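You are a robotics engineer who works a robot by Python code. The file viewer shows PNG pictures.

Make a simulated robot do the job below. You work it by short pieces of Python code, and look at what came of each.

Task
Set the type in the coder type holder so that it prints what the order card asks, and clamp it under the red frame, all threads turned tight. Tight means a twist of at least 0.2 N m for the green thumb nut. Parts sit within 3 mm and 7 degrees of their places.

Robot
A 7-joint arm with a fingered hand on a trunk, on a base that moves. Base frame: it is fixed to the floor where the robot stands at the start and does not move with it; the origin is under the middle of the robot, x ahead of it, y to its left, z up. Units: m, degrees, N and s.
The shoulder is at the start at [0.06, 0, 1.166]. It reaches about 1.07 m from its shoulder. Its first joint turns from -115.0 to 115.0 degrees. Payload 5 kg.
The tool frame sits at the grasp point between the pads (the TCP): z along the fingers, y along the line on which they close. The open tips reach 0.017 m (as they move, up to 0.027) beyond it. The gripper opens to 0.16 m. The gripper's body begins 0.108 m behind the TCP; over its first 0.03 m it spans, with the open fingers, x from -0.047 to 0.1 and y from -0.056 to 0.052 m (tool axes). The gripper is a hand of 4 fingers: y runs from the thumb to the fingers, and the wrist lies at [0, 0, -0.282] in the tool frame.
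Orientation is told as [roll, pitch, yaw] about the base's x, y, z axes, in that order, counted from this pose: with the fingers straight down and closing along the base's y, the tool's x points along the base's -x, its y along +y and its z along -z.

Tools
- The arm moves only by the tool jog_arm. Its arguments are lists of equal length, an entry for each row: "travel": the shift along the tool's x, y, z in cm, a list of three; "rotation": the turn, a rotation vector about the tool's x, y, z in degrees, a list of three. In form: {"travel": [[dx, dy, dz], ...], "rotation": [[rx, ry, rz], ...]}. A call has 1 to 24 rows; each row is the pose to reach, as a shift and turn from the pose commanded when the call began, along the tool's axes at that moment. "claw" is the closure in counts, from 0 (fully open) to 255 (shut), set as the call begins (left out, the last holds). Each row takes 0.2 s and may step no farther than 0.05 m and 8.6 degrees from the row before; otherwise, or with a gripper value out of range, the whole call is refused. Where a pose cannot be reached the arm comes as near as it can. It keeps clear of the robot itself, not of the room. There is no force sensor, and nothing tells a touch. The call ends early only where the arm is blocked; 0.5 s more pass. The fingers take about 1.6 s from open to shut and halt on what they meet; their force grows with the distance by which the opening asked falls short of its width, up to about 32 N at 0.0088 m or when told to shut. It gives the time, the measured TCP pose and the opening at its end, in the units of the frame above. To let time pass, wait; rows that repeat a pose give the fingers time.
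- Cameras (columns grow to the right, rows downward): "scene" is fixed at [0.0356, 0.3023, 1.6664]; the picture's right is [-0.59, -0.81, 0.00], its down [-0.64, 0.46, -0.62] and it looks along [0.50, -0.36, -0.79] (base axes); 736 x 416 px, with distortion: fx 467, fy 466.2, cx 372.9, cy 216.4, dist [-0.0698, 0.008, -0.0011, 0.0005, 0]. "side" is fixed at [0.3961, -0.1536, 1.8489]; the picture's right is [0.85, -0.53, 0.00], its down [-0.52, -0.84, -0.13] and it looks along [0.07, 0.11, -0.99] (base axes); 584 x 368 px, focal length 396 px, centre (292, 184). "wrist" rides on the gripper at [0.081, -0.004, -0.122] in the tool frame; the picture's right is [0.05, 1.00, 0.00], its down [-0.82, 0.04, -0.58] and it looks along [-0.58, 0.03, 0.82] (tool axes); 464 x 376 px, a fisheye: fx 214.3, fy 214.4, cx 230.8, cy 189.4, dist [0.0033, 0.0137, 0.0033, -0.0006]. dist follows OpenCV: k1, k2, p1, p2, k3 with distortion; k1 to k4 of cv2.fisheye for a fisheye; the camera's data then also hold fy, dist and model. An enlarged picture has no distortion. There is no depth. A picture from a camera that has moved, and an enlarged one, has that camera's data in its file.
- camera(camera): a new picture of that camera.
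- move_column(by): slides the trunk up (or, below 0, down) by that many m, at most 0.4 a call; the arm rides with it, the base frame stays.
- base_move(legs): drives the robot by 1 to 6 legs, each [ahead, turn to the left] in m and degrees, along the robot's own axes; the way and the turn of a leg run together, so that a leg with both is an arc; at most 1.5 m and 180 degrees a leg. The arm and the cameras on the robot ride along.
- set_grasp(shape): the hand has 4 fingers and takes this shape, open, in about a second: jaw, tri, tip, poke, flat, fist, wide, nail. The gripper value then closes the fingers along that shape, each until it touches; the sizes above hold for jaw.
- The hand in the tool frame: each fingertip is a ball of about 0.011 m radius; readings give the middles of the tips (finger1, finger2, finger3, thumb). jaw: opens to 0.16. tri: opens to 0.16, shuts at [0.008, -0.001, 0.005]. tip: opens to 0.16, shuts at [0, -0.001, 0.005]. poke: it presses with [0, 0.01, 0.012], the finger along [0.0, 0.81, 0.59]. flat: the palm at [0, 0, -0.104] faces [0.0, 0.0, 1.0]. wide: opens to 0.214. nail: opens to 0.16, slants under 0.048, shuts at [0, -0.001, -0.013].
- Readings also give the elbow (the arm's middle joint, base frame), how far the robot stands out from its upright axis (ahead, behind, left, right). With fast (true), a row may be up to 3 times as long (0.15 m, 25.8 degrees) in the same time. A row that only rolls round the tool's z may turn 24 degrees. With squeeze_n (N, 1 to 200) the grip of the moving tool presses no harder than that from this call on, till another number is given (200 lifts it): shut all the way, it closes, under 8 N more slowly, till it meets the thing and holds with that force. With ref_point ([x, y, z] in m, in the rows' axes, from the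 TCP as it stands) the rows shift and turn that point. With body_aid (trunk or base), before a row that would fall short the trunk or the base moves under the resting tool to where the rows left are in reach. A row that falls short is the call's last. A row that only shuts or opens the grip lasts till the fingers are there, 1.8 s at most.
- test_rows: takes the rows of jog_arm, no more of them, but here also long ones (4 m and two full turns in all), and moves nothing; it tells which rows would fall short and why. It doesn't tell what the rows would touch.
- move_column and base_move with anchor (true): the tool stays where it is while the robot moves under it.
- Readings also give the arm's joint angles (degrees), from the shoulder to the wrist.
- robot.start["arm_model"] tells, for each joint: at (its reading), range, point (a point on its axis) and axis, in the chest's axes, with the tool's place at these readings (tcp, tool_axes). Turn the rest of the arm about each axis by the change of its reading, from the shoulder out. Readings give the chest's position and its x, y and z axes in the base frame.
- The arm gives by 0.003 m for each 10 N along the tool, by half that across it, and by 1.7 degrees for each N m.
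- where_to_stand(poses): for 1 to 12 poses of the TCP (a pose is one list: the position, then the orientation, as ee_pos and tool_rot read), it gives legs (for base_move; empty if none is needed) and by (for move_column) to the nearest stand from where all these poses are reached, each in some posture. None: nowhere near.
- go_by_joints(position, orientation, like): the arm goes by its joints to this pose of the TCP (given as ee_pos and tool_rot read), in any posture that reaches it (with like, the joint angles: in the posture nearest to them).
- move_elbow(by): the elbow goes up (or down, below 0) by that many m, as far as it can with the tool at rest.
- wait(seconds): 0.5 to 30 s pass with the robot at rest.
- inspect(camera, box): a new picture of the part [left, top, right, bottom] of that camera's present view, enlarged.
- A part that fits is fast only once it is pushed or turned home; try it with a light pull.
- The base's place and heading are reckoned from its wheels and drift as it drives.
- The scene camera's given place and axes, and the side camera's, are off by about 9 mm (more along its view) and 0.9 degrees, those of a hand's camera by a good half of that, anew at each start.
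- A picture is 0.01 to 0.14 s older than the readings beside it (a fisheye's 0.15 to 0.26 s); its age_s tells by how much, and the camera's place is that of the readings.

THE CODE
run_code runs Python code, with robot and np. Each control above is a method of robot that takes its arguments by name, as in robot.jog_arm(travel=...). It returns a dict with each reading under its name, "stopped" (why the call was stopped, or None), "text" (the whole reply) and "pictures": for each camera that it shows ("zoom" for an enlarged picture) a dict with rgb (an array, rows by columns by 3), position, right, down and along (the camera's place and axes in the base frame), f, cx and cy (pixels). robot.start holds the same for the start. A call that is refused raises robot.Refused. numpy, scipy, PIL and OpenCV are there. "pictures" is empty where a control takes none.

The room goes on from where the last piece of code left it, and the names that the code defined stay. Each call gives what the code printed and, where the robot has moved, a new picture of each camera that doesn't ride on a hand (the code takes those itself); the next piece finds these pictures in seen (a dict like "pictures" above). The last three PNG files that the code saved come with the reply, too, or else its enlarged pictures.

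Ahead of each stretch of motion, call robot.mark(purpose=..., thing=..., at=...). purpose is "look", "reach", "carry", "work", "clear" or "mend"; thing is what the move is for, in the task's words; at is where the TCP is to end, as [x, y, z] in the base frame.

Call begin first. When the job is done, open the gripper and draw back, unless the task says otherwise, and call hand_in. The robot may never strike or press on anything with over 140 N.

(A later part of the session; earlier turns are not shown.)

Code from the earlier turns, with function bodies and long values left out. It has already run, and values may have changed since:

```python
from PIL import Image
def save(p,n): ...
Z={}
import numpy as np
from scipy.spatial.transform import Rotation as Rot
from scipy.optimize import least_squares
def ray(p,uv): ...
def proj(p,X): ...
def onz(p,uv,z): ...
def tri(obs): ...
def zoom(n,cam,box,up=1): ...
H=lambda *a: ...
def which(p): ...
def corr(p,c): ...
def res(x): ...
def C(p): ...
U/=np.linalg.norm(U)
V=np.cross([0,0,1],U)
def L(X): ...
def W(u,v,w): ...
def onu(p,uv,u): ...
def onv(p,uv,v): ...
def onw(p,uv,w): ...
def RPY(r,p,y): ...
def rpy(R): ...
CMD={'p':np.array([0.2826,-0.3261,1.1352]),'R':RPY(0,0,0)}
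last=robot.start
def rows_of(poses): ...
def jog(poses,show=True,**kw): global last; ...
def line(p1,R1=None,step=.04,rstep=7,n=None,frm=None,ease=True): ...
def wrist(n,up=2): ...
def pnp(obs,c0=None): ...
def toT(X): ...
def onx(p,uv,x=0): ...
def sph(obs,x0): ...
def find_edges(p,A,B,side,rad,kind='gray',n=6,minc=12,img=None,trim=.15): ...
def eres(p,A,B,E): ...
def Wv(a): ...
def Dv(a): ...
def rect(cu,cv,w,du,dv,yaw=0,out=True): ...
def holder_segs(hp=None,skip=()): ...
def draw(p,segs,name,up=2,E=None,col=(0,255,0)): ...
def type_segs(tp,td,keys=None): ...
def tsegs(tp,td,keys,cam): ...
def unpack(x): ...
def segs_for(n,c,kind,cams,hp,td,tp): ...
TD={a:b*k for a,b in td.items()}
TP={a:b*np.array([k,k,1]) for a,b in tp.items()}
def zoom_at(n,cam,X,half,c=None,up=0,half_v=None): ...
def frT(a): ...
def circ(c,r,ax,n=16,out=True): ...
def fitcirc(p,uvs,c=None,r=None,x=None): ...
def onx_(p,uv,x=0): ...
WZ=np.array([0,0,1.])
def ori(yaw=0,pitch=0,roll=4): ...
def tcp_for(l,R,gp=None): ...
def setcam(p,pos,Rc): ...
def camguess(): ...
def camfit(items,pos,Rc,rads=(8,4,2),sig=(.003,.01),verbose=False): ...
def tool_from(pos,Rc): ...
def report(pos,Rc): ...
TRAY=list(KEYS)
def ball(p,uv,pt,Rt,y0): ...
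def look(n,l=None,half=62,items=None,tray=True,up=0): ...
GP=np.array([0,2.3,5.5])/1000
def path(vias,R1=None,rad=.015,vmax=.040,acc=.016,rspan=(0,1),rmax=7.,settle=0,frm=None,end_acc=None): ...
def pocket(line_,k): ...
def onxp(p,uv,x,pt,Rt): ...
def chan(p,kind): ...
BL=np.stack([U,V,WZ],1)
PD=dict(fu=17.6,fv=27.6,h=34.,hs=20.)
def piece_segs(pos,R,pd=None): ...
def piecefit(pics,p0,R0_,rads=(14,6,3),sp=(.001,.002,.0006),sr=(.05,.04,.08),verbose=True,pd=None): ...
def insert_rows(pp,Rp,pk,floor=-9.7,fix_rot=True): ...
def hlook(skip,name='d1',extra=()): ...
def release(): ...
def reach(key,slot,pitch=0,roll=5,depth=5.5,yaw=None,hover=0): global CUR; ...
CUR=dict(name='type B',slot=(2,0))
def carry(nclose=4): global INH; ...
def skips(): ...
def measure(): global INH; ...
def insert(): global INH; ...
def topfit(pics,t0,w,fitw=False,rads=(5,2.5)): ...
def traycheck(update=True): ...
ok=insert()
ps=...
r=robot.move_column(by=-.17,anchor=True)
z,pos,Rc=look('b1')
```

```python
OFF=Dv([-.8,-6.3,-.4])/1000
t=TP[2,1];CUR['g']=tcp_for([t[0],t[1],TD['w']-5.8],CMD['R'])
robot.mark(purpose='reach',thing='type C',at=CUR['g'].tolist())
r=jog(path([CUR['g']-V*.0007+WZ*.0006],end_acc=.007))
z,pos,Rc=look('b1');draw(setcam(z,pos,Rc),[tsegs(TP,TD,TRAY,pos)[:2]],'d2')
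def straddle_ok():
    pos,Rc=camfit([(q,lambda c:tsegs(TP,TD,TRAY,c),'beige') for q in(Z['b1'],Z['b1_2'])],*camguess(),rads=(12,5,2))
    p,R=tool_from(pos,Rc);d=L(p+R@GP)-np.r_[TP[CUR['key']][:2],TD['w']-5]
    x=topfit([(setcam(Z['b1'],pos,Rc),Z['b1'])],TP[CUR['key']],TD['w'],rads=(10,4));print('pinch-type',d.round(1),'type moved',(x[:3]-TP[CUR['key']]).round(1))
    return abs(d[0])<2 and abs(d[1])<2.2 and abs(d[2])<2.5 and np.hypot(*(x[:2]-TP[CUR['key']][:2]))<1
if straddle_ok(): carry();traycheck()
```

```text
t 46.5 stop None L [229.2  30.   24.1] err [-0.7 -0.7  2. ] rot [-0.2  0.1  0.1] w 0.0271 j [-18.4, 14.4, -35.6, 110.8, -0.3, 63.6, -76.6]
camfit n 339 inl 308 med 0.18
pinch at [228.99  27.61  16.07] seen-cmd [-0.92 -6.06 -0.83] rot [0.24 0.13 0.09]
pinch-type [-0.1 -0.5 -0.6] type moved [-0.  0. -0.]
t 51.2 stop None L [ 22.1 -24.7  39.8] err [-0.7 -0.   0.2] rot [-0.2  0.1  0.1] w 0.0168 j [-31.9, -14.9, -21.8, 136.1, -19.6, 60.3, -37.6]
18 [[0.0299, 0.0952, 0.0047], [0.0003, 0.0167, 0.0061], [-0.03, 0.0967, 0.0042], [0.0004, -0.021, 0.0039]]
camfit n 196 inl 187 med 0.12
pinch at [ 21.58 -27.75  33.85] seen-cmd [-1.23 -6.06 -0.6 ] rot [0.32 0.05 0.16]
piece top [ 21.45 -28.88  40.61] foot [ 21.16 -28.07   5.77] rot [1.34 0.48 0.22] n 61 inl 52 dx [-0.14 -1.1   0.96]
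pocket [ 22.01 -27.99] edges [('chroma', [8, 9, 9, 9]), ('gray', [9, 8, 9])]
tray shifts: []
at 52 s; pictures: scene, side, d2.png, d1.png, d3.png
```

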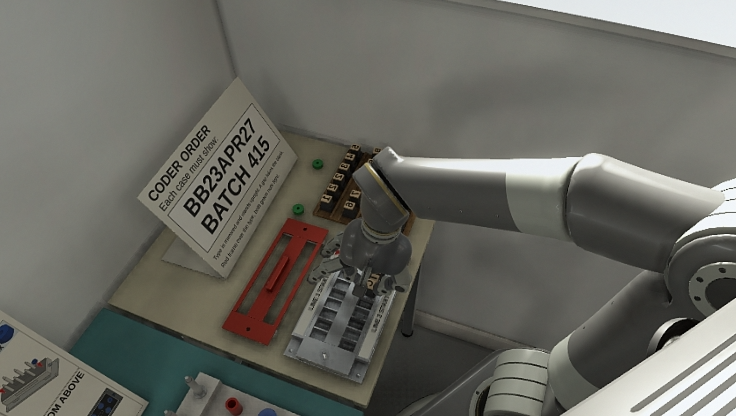

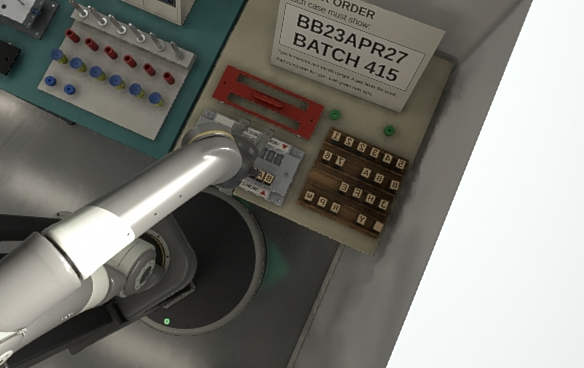

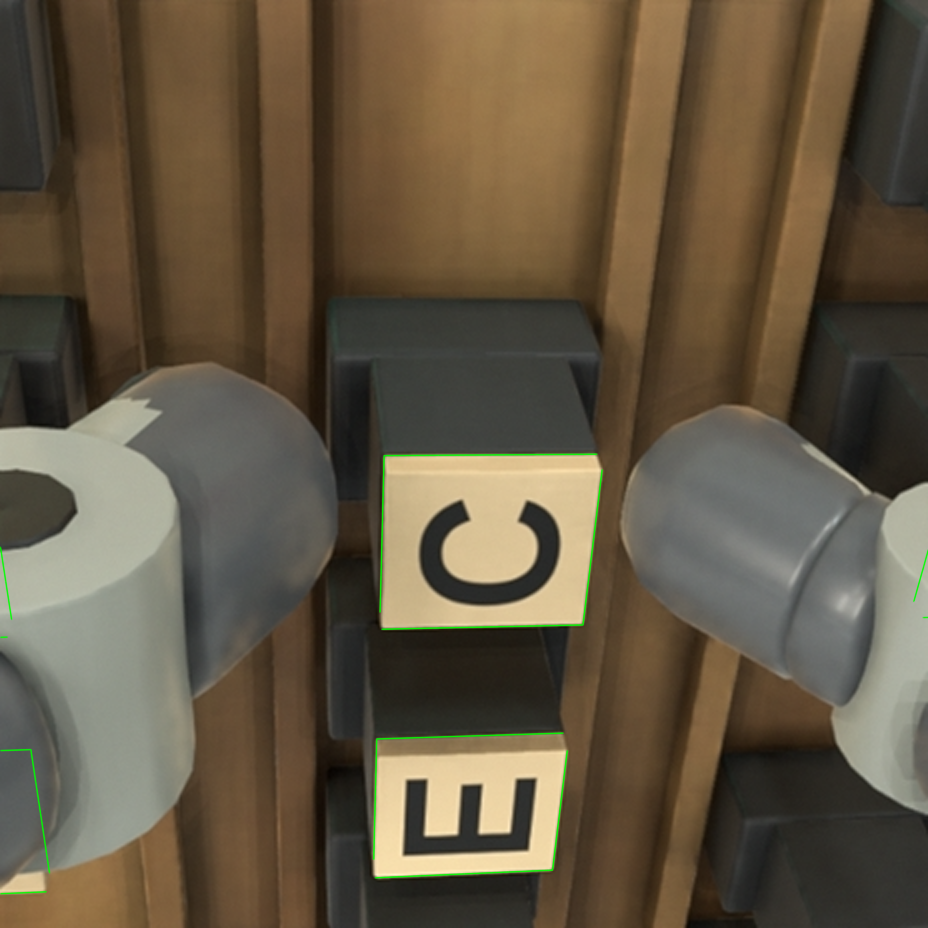

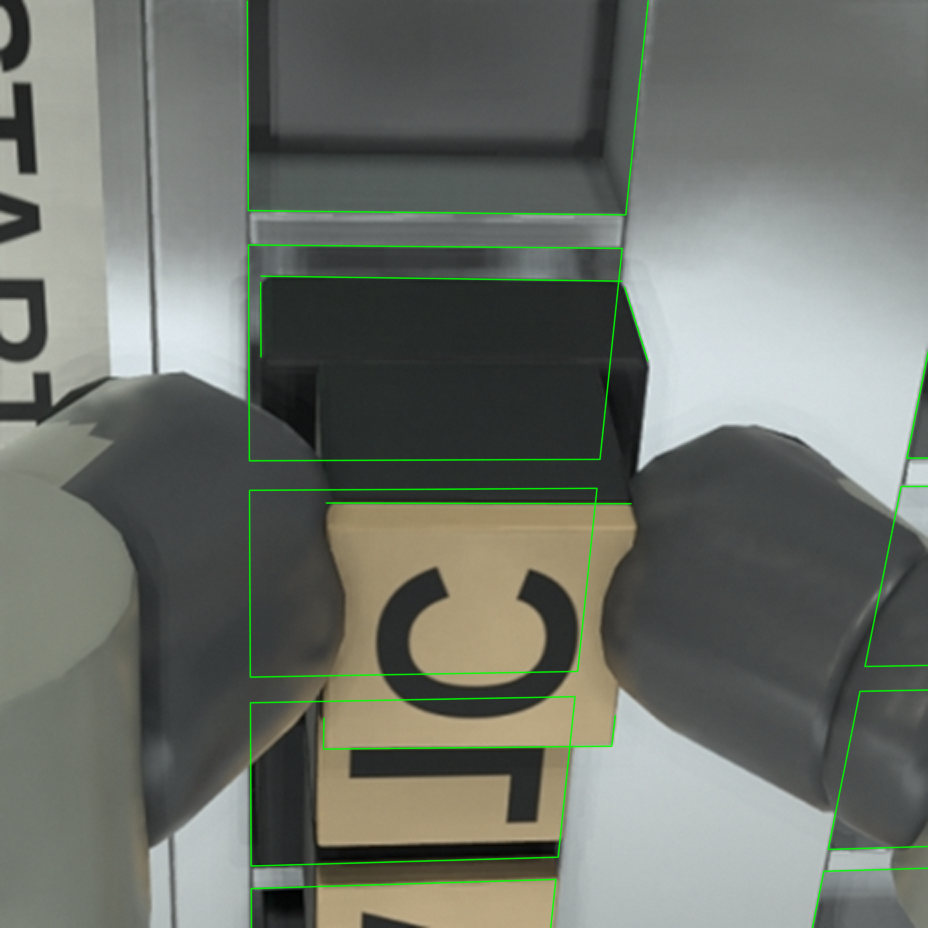

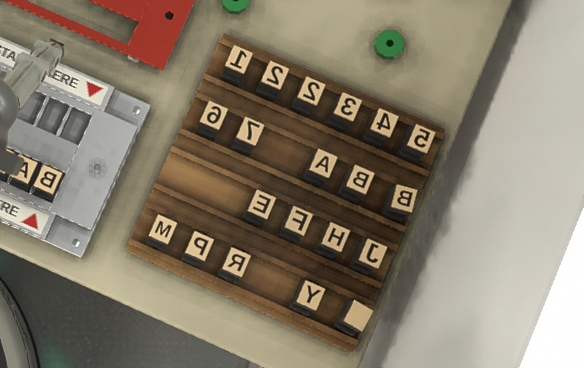

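```python
ok=insert();print(ok)
def test(poses):
    T,Q=rows_of(poses);return robot.test_rows(travel=T,rotation=Q)['text'].split('\n')[0]
for k,R in[(4,ori(0,7,6)),(5,ori(6,20,7)),(6,ori(0,7,4.5)),(7,ori(0,0,4.5)),(8,ori(0,16,4.5))]:
    print(k,test([(tcp_for([*pocket(2,k),w],R),R) for w in(70,19)]))
print(last['elbow'])
```

```text
correct [0.6  0.07] rot [-1.3  0.2 -0.2]
t 53.1 stop None L [ 22.3 -24.   25.7] err [-1.2 -0.2  1.3] rot [ 0.  -0.  -0.2] w 0.0168 j [-31.8, -12.5, -22.1, 136.7, -18.4, 58.2, -37.1]
camfit n 174 inl 162 med 0.13
pinch at [ 22.38 -27.56  19.87] seen-cmd [-1.15 -6.61  0.71] rot [ 0.39 -0.06 -0.11]
expected top [ 22.3 -28.5  26.7] shift in hand px 0.0
True
4 would fall short: row 1 (row 1: the arm would meet the robot's body; short by 0.014 m and 2.0 degrees; another posture of the arm reaches the last pose; with body_aid the robot looks for a place from which the rows are in reach)
5 would fall short: row 1, 2 (row 1: joint 2 at its end (1 is at the shoulder); short by 0.04 m and 12.0 degrees; another posture of the arm reaches the last pose; with body_aid the robot looks for a place from which the rows are in reach)
6 would fall short: row 1 (row 1: the arm would meet the robot's body; short by 0.027 m and 2.0 degrees; another posture of the arm reaches the last pose; with body_aid the robot looks for a place from which the rows are in reach)
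7 would fall short: row 1 (row 1: the arm would meet the robot's body; short by 0.027 m and 0.0 degrees; another posture of the arm reaches the last pose; with body_aid the robot looks for a place from which the rows are in reach)
8 would fall short: row 1 (row 1: joint 2 at its end (1 is at the shoulder); short by 0.041 m and 5.0 degrees; another posture of the arm reaches the last pose; with body_aid the robot looks for a place from which the rows are in reach)
[0.0302, -0.0399, 1.3775]
at 53 s; pictures: scene, side, d2.png
```

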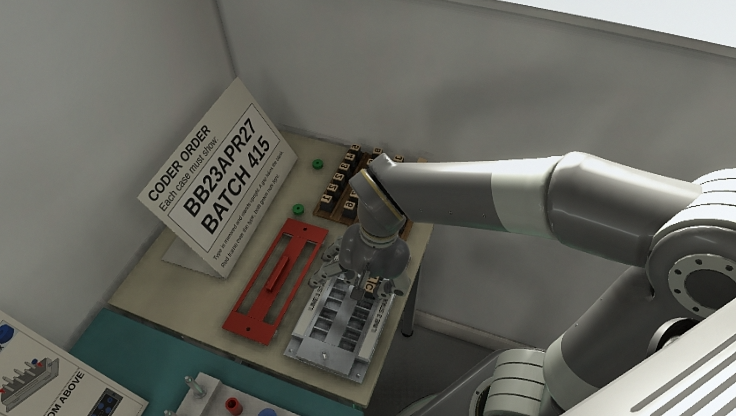

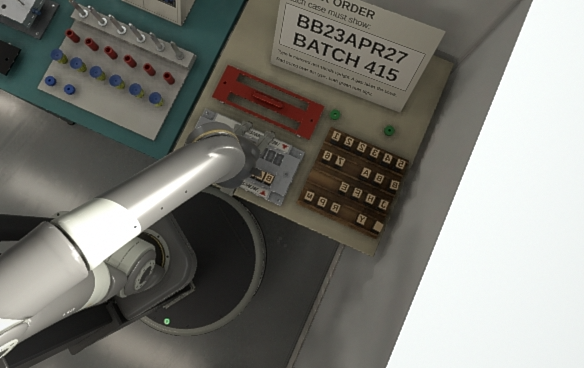

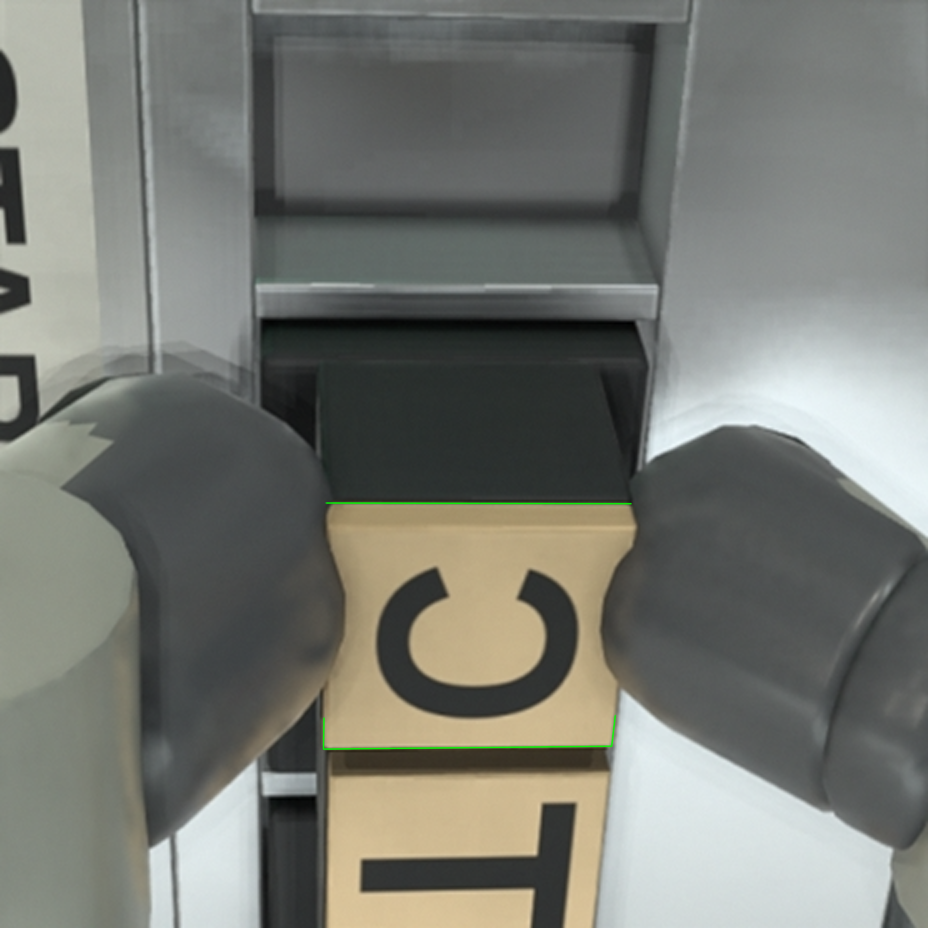

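```python
release();reach((2,4),(2,4),pitch=7,roll=6.5,depth=5.8,hover=36)
zoom('d2','side',[0,130,300,368],2);wrist('w2');
```

```text
released t 54.6 0.0257 [[0.0305, 0.1247, -0.0141], [0.0, 0.0231, 0.0072], [-0.0296, 0.1227, -0.0145], [-0.0004, -0.0259, 0.0033]]
t 58.0 stop None L [331.   30.   58.7] err [-0.3 -0.7  0.7] rot [-0.1 -0.1  0. ] w 0.026 j [-11.9, 20.2, -36.7, 98.6, -2.1, 66.1, -82.0]
15 [[0.0301, 0.1224, -0.0123], [0.0, 0.0231, 0.0072], [-0.0301, 0.1245, -0.0156], [-0.0004, -0.0259, 0.0033]]
camfit n 291 inl 285 med 0.14
pinch at [331.15  26.03  52.94] seen-cmd [-0.69 -7.6   0.03] rot [0.19 0.16 0.06]
at 58 s; pictures: scene, side, d1.png, d2.png, w2.png
```

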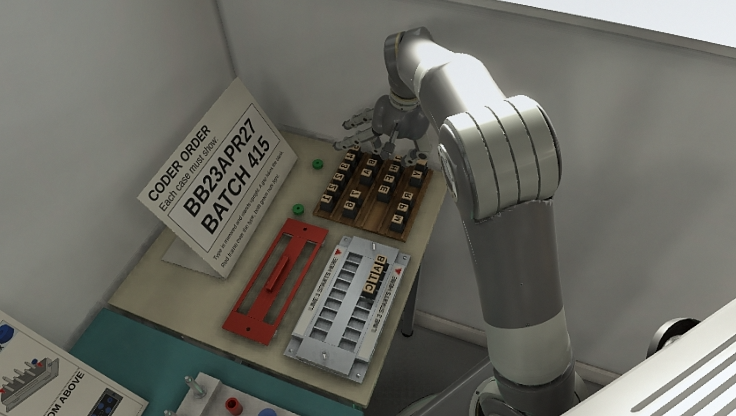

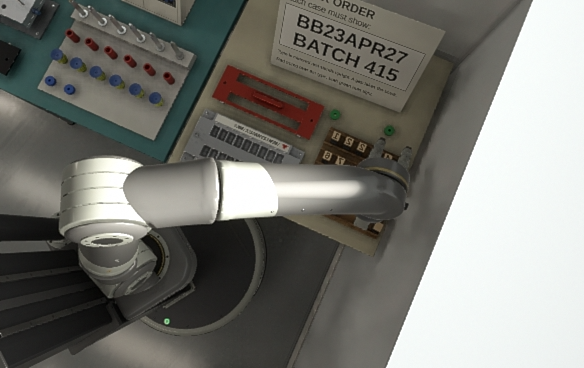

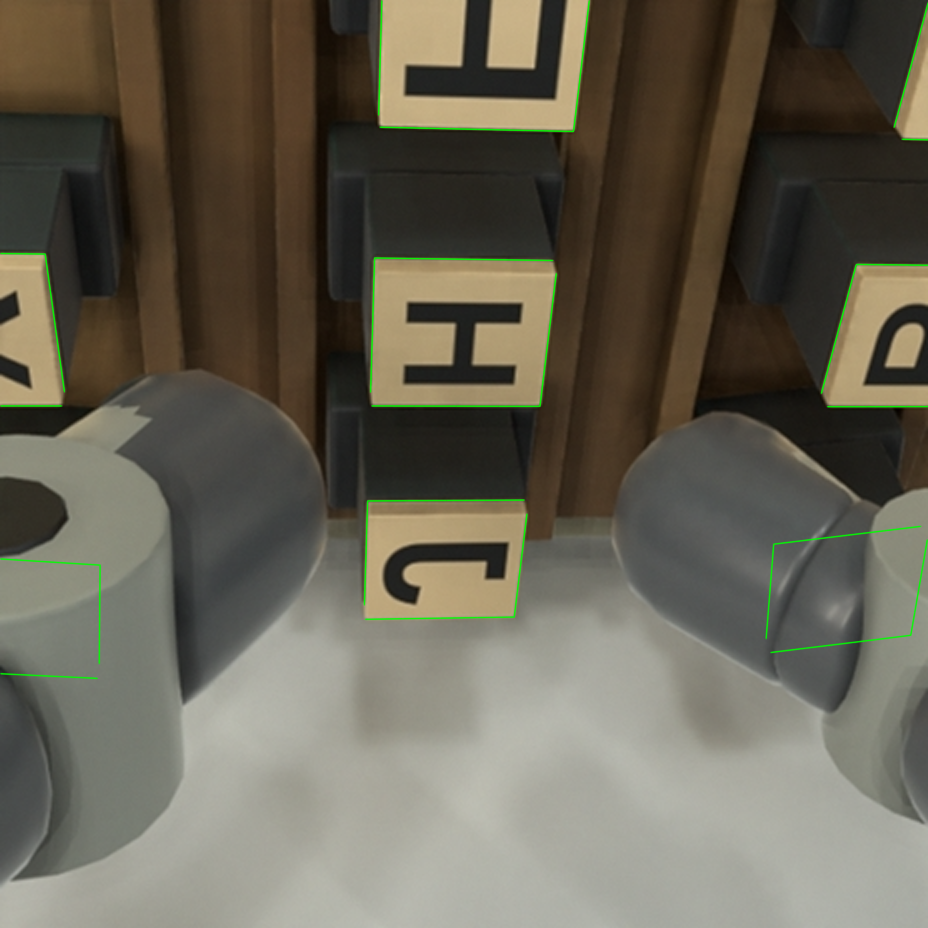

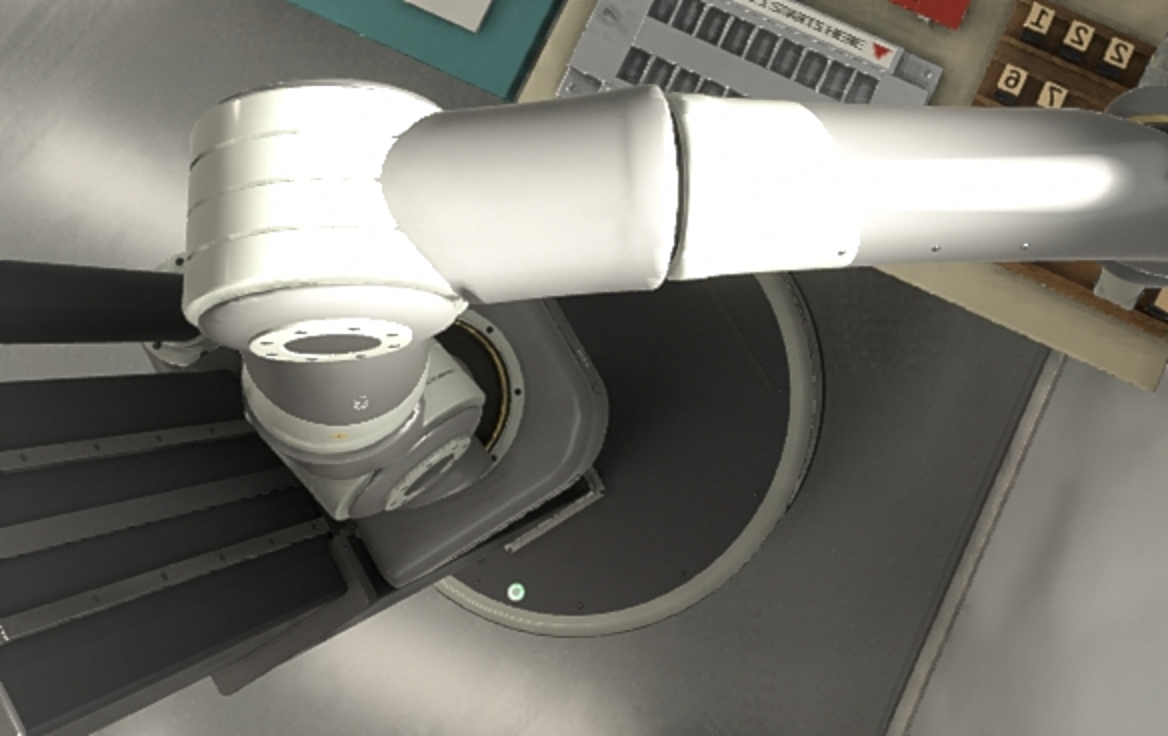

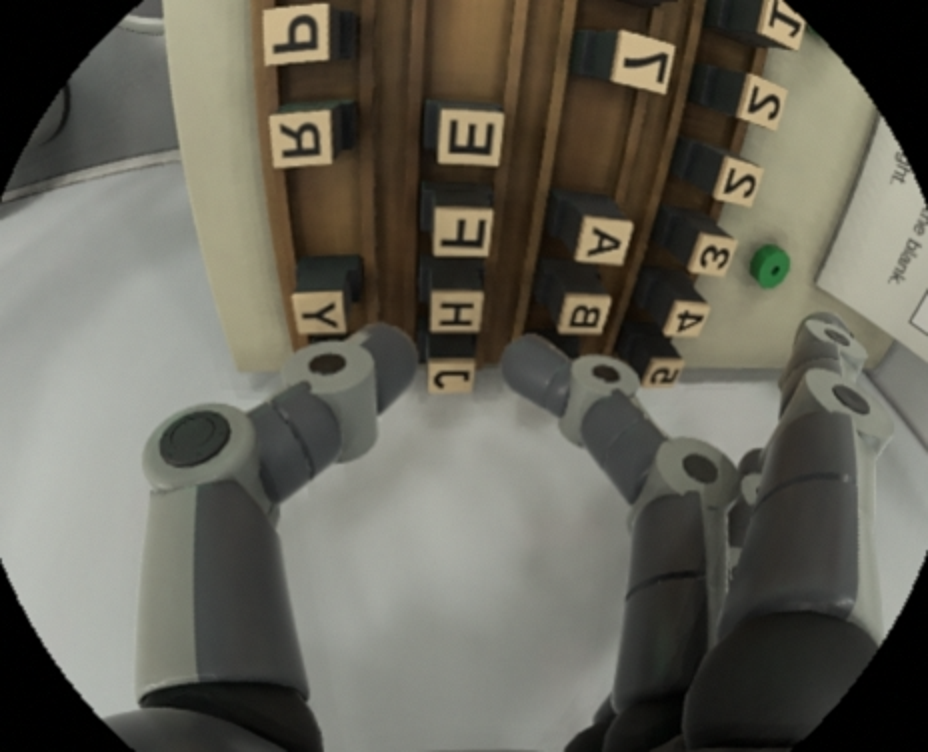

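```python
robot.mark(purpose='reach',thing='type H',at=CMD['p'].tolist())
r=robot.base_move(legs=[[-.07,0]],anchor=True);print(r['stopped'],r['ee_pos'],r['robot x, y, heading'])
r=robot.move_column(by=.08,anchor=True);print(r['text'])
robot.wait(seconds=.5)
z,pos,Rc=look('b1');draw(setcam(z,pos,Rc),[tsegs(TP,TD,TRAY,pos)[:2]],'d1');
for k,R in[(4,ori(0,7,6.5)),(5,ori(6,20,7)),(6,ori(0,7,4.5)),(7,ori(0,0,4.5)),(8,ori(0,16,4.5))]:
    print(k,test([(tcp_for([*pocket(2,k),w],R),R) for w in(70,19)]))
for l,R in[([365,136,16],ori(0,16,4.5)),([371,82,16],ori(8,18,4.5)),([374,-25,16],ori(0,20,7)),([312,212,-8],ori(0,0,0))]:
    print(l,test([(tcp_for(l,R)+WZ*w,R) for w in(.053,0)]))
```

```text
None [0.603, -0.1715, 0.942] [-0.0699, 0.0016, 0.1]
clock: 61.8
ee_pos: [0.6022, -0.1724, 0.9423]
tool_rot: [6.4, -7.1, -56.4]
gripper_width: 0.026
shape: tip
fingertips: [[0.0301, 0.1224, -0.0123], [0.0, 0.0231, 0.0072], [-0.0301, 0.1245, -0.0156], [-0.0004, -0.0259, 0.0033]]
joint angles: [-6.8, 34.1, -31.6, 90.1, 6.3, 61.2, -82.1]
elbow: [0.237, 0.0088, 1.3738]
trunk travel left (down, up): [-0.685, 0.305]
robot x, y, heading: [-0.0697, 0.0016, 0.1]
stands out: [0.807, 0.302, 0.345, 0.345]
chest position: [-0.0688, 0.0009, 1.0738]
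chest axes: [[1.0, -0.0003, -0.0002], [0.0003, 1.0, 0.0], [0.0002, 0.0, 1.0]]
camfit n 291 inl 288 med 0.14
pinch at [332.24  26.55  52.34] seen-cmd [ 0.4  -7.08 -0.57] rot [ 0.33 -0.09  0.03]
4 every row is in reach
5 every row is in reach
6 every row is in reach
7 every row is in reach
8 every row is in reach
[365, 136, 16] every row is in reach
[371, 82, 16] every row is in reach
[374, -25, 16] every row is in reach
[312, 212, -8] every row is in reach
at 62 s; pictures: scene, side, d1.png
```

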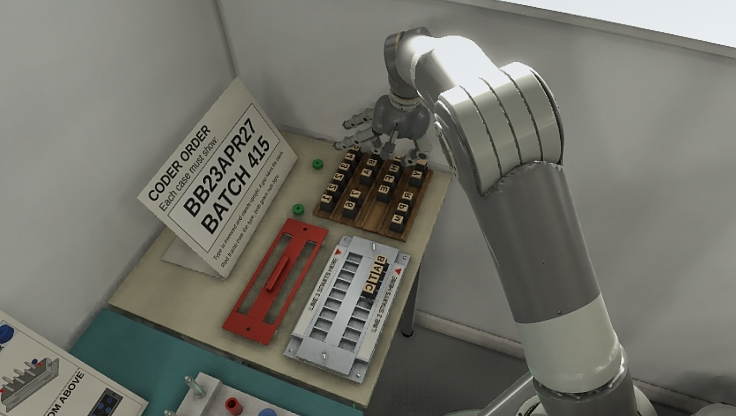

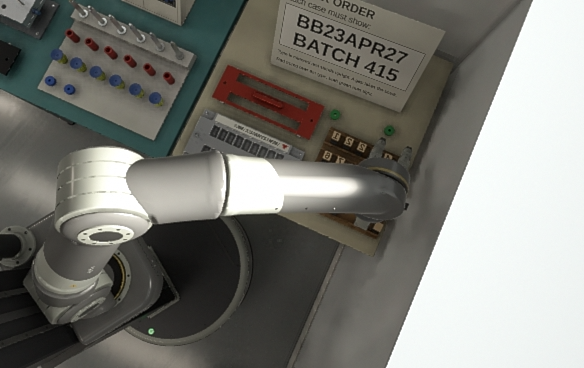

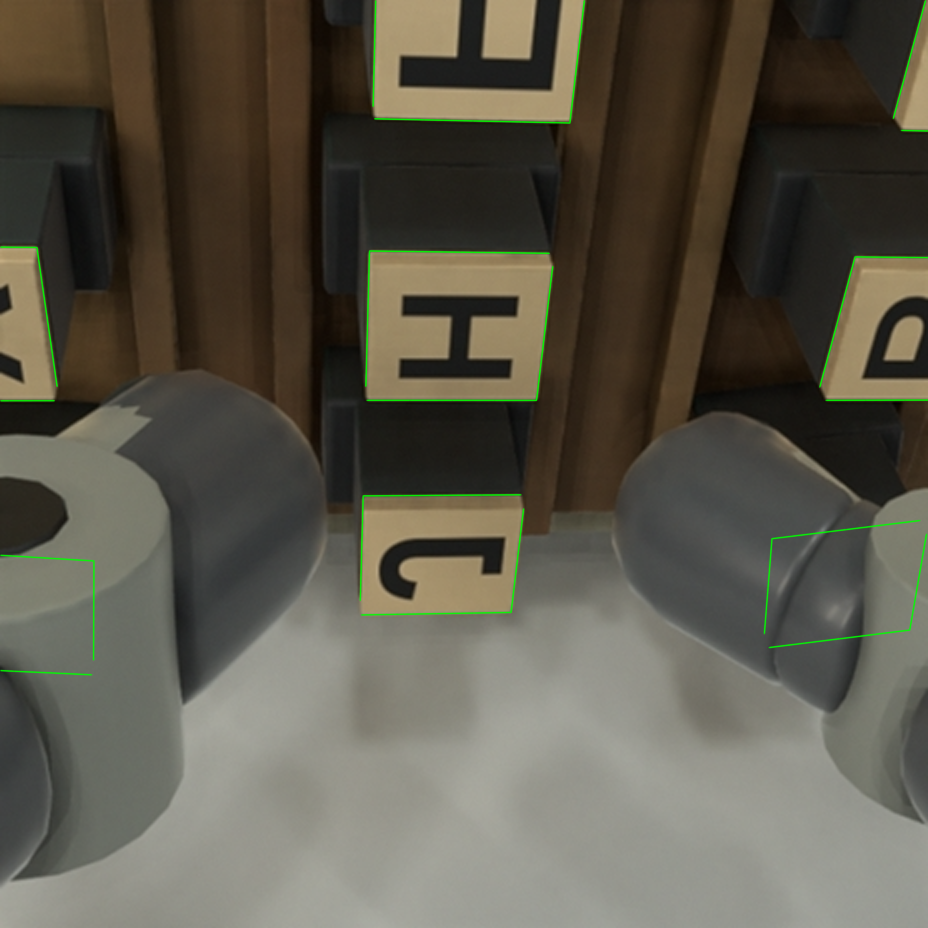

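```python
OFF=Dv([.2,-6.8,-.5])/1000
t=TP[2,4];CUR['g']=tcp_for([t[0],t[1],TD['w']-5.8],CMD['R'])
robot.mark(purpose='reach',thing='type H',at=CUR['g'].tolist())
r=jog(path([CUR['g']-V*.0007+WZ*.0006],end_acc=.007))
z,pos,Rc=look('b1');draw(setcam(z,pos,Rc),[tsegs(TP,TD,TRAY,pos)[:2]],'d2')
if straddle_ok(): carry();traycheck()
```

```text
t 63.4 stop None L [329.2  32.1  23. ] err [-1.   0.8  0.9] rot [-0.1 -0.1  0. ] w 0.026 j [-5.9, 36.3, -30.0, 91.9, 9.1, 56.4, -81.6]
camfit n 239 inl 227 med 0.14
pinch at [330.89  27.53  18.37] seen-cmd [ 0.05 -6.6   1.37] rot [ 0.38 -0.01  0.08]
pinch-type [-0.1 -0.5  1.7] type moved [-0.  0.  0.]
t 68.4 stop None L [ -1.8 -23.9  39.8] err [-1.   0.2  0.1] rot [-0.1 -0.1 -0.1] w 0.0154 j [-43.6, 2.0, -29.6, 135.2, -16.7, 40.5, -25.5]
20 [[0.0299, 0.0954, 0.005], [-0.0002, 0.0165, 0.0063], [-0.0307, 0.0934, 0.0056], [-0.0002, -0.0208, 0.004]]
camfit n 184 inl 167 med 0.12
pinch at [ -0.58 -27.33  34.3 ] seen-cmd [-0.38 -6.14 -0.25] rot [ 0.29 -0.28 -0.01]
piece top [ -0.95 -28.55  40.13] foot [ -1.18 -28.25   5.29] rot [0.48 0.37 0.32] n 41 inl 41 dx [-0.35 -1.19  0.03]
pocket [  0.   -27.99] edges [('chroma', [3, 9, 0, 9]), ('gray', [9, 2, 9])]
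tray shifts: []
at 69 s; pictures: scene, side, d2.png, d1.png, d3.png
```

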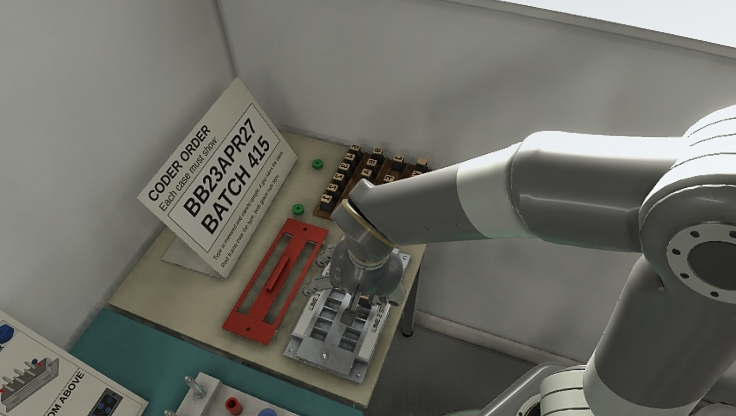

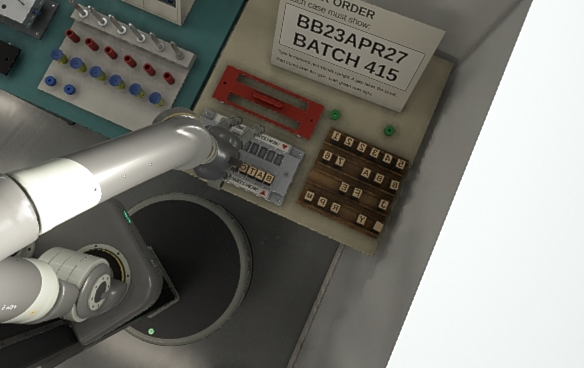

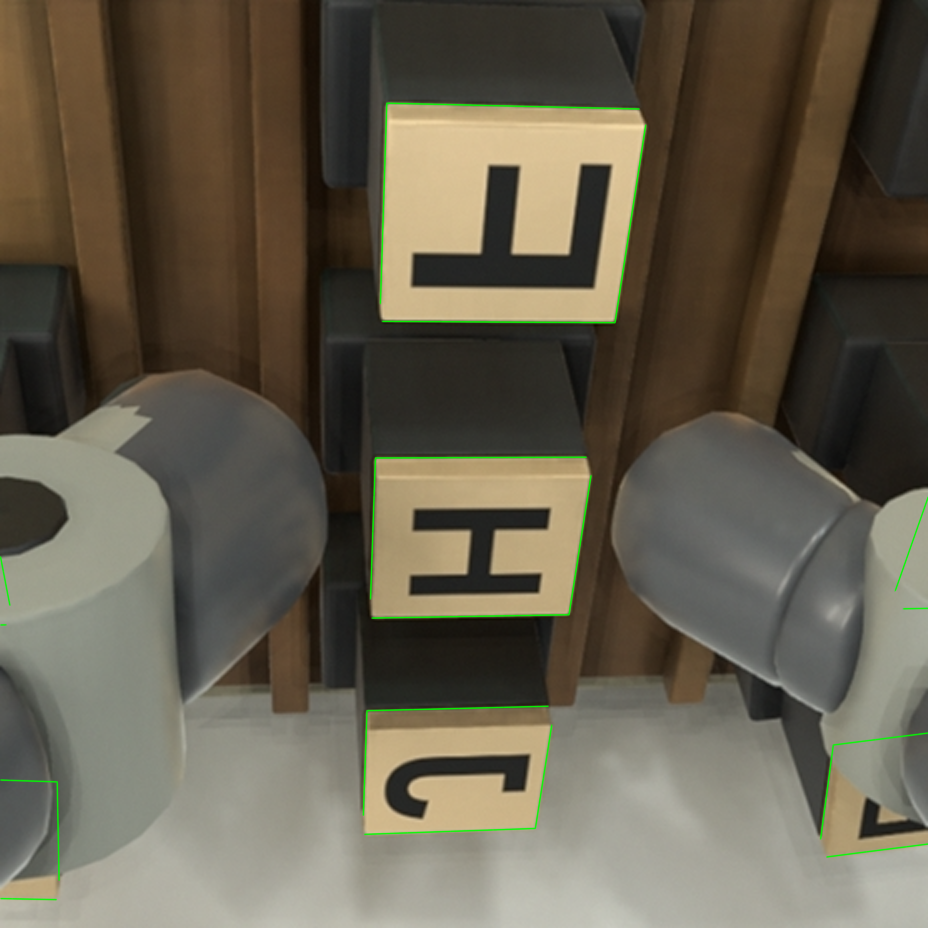

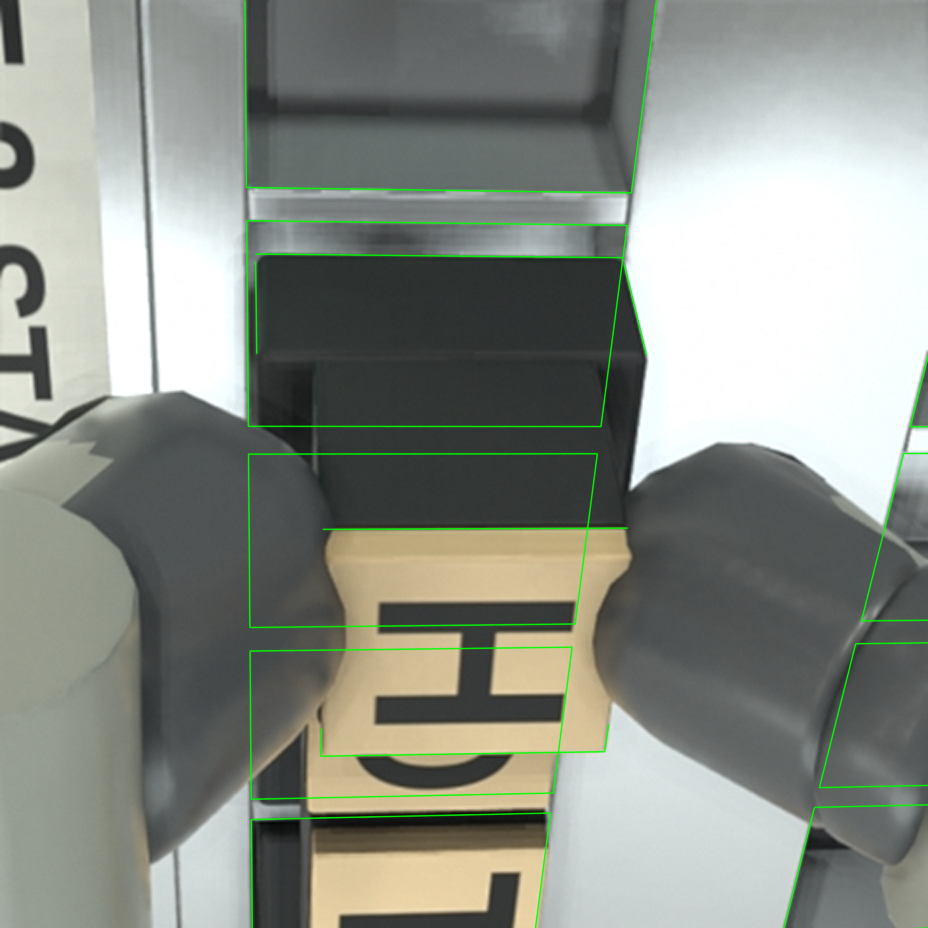

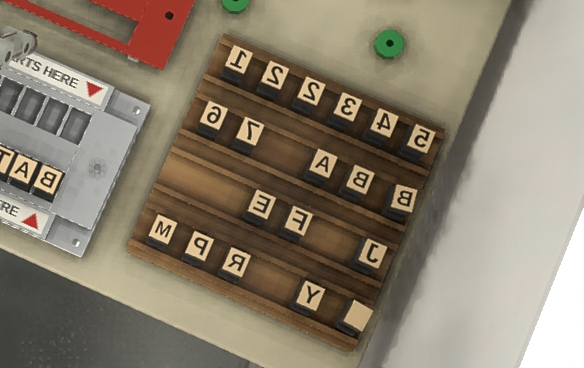

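```python
ok=insert();print(ok)
if ok:
    release();reach((1,4),(1,0),pitch=7,roll=5.5,depth=5.5)
    if straddle_ok(): carry();traycheck()
```

```text
correct [0.93 0.26] rot [0. 0. 0.]
t 70.3 stop None L [  0.6 -24.7  25.9] err [ 0.5 -0.8  1. ] rot [-0.1 -0.1 -0.2] w 0.0154 j [-42.9, 3.9, -29.5, 136.0, -14.3, 37.4, -26.2]
camfit n 165 inl 142 med 0.2
pinch at [  0.93 -27.78  20.62] seen-cmd [ 0.21 -6.85  0.86] rot [ 0.23 -0.18  0.02]
expected top [  0.6 -29.   26.5] shift in hand px -0.5
True
released t 71.6 0.0261 [[0.0305, 0.1166, -0.0081], [0.0, 0.0226, 0.0063], [-0.0302, 0.1179, -0.0092], [-0.0003, -0.026, 0.004]]
t 75.6 stop None L [330.1  84.5  25.2] err [-0.1 -0.7  2.7] rot [-0.1  0.   0. ] w 0.0261 j [-7.3, 41.8, -28.8, 82.4, 6.1, 61.6, -77.1]
18 [[0.0298, 0.1243, -0.0139], [0.0, 0.0226, 0.0063], [-0.0298, 0.1235, -0.0139], [-0.0003, -0.026, 0.004]]
camfit n 232 inl 218 med 0.14
pinch at [331.17  80.85  18.64] seen-cmd [ 0.3  -7.24  1.33] rot [0.21 0.1  0.01]
pinch-type [ 0.1 -1.1  1.9] type moved [-0.   0.  -0.1]
t 80.5 stop None L [86.5 32.  41.3] err [-0.7  0.1  1.3] rot [-0.1 -0.1  0.1] w 0.0168 j [-35.7, 15.4, -33.1, 120.2, -3.9, 45.3, -47.5]
19 [[0.0302, 0.0952, 0.0045], [0.0, 0.017, 0.0059], [-0.0299, 0.095, 0.0034], [0.0001, -0.0209, 0.0039]]
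camfit n 89 inl 78 med 0.15
pinch at [87.61 27.78 35.02] seen-cmd [-0.24 -7.01  0.17] rot [0.52 0.04 0.21]
piece top [87.23 27.43 40.39] foot [86.77 27.69  5.54] rot [0.44 0.74 0.12] n 57 inl 57 dx [-0.38 -0.3  -0.13]
pocket [88.04 27.99] edges [('chroma', [9, 9, 9, 9]), ('gray', [9, 3, 9])]
tray shifts: []
at 81 s; pictures: scene, side, d2.png, d1.png, d3.png
```

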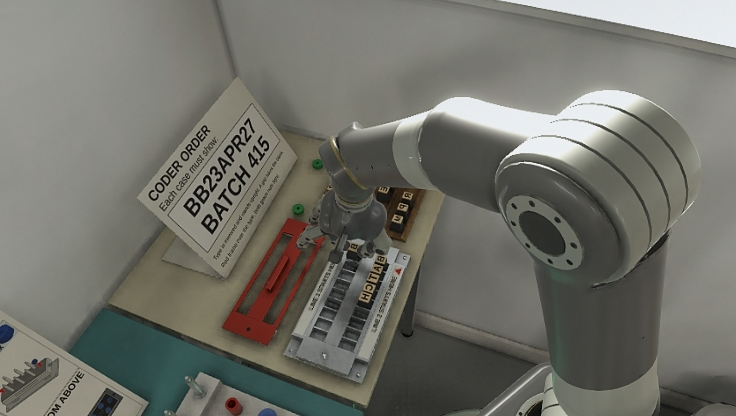

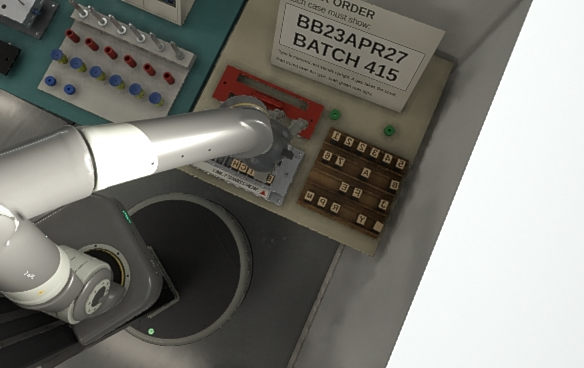

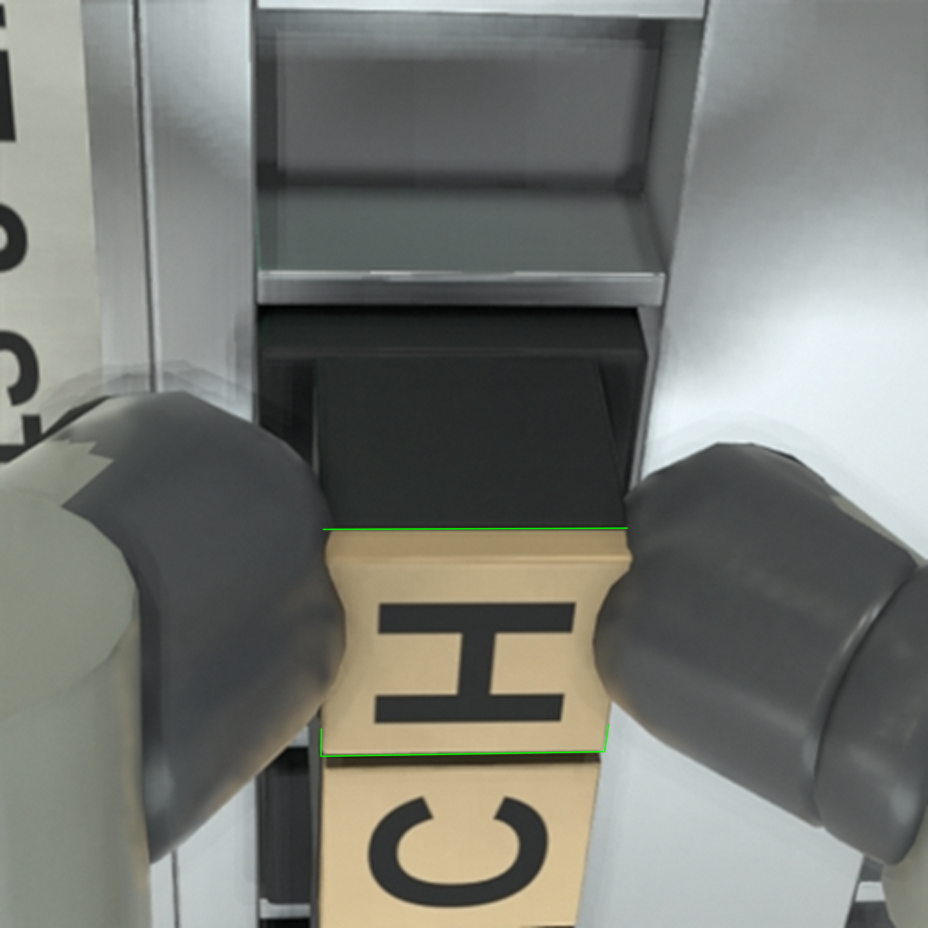

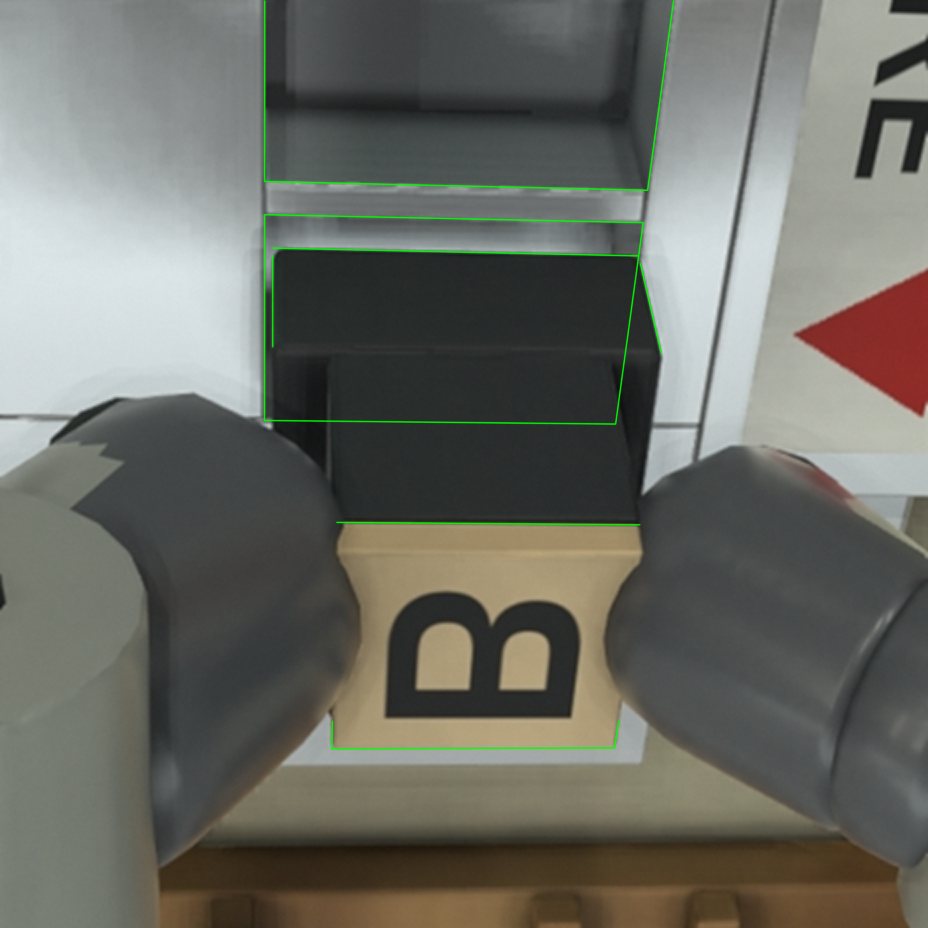

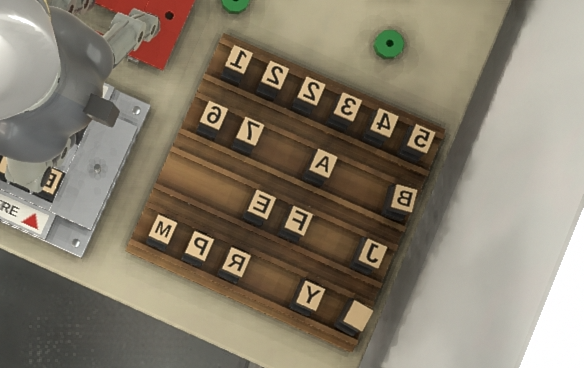

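```python
_hlook=hlook
def report(pos,Rc):
    global SEEN
    p,R=tool_from(pos,Rc);d=(p+R@GP)-(CMD['p']+CMD['R']@GP);rv=Rot.from_matrix(R@CMD['R'].T).as_rotvec(degrees=True);SEEN=d
    print('pinch at',L(p+R@GP).round(2),'seen-cmd',(BL.T@d*1000).round(2),'rot',(BL.T@rv).round(2));return d
def insert():
    pp,Rp=CUR['pose'];foot=pp-Rp[:,2]*PD['h']/1000+U*.00025-WZ*.0004+V*.6*((OFF-SEEN)@V)
    Rp=Rot.from_rotvec(-V*.5,degrees=True).as_matrix()@Rp;pp=foot+Rp[:,2]*PD['h']/1000
    r=jog(insert_rows(pp,Rp,pocket(*CUR['slot']),floor=-9.9))
    z,pos,Rc=hlook(skips());pt,Rt=tool_from(pos,Rc);c1=setcam(z,pos,Rc);e0=pt+Rt@CUR['inh'][0];R0_=Rt@CUR['inh'][1]
    sg=piece_segs(e0,R0_);E=find_edges(c1,*sg['chroma'],14,'chroma',n=9,img=z,minc=10,trim=.1);E=E[E[:,0]==1]
    sh=np.median(eres(c1,*sg['chroma'][:2],E)) if len(E)>4 else 99
    print('expected top',L(e0).round(1),'shift in hand px',round(float(sh),1))
    draw(c1,[sg['chroma'][:2]],'d2')
    return abs(sh)<5 and L(e0)[2]<28
ok=insert();print(ok)
if ok:
    release();reach((3,5),(2,5),pitch=22,roll=8,depth=5.4,yaw=0,hover=22)
    zoom_at('d3','scene',Wv([370,30,40]),55,half_v=32,up=2);wrist('w2')
```

```text
Traceback (most recent call last):
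  File "code45", line 17, in <module>
    ok=insert();print(ok)
  File "code45", line 8, in insert
    pp,Rp=CUR['pose'];foot=pp-Rp[:,2]*PD['h']/1000+U*.00025-WZ*.0004+V*.6*((OFF-SEEN)@V)
                                                                                ^^^^
NameError: name 'SEEN' is not defined
at 81 s; pictures: none, as the robot has not moved
```

```python
measure()
ok=insert();print(ok)
if ok:
    release();reach((3,5),(2,5),pitch=22,roll=8,depth=5.4,yaw=0,hover=22)
    zoom_at('d3','scene',Wv([370,30,40]),55,half_v=32,up=2);wrist('w2')
```

```text
camfit n 89 inl 78 med 0.16
pinch at [87.61 27.78 35.02] seen-cmd [-0.24 -7.01  0.17] rot [0.51 0.04 0.21]
piece top [87.23 27.43 40.39] foot [86.77 27.69  5.55] rot [0.42 0.74 0.12] n 57 inl 57 dx [-0.39 -0.3  -0.12]
pocket [88.04 27.99] edges [('chroma', [9, 9, 9, 9]), ('gray', [9, 3, 9])]
correct [1.02 0.18] rot [0. 0. 0.]
t 82.5 stop None L [88.7 30.6 26.4] err [ 0.4 -1.6  1.4] rot [-0.1 -0.1  0.1] w 0.0168 j [-34.6, 17.0, -32.2, 120.8, -1.8, 42.9, -48.1]
camfit n 89 inl 75 med 0.2
pinch at [88.8  28.29 21.91] seen-cmd [-0.07 -6.68  2.1 ] rot [0.23 0.01 0.15]
expected top [88.4 28.  27.3] shift in hand px 0.1
True
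released t 84.0 0.0257 [[0.0304, 0.1233, -0.0127], [-0.0003, 0.0238, 0.0066], [-0.0302, 0.1218, -0.0131], [0.0003, -0.0257, 0.0039]]
t 87.3 stop None L [372.1 -21.6  45.4] err [0.2 0.7 1.3] rot [-0.1 -0.2  0. ] w 0.0259 j [-6.2, 28.4, -31.1, 104.8, 7.5, 32.9, -75.1]
15 [[0.0307, 0.1242, -0.0151], [-0.0003, 0.0238, 0.0066], [-0.0293, 0.1248, -0.0155], [0.0003, -0.0257, 0.0039]]
camfit n 102 inl 92 med 0.15
pinch at [374.79 -26.35  42.69] seen-cmd [ 0.99 -7.04  3.29] rot [ 0.18 -0.36  0.06]
at 87 s; pictures: scene, side, d1.png, d3.png, w2.png
```

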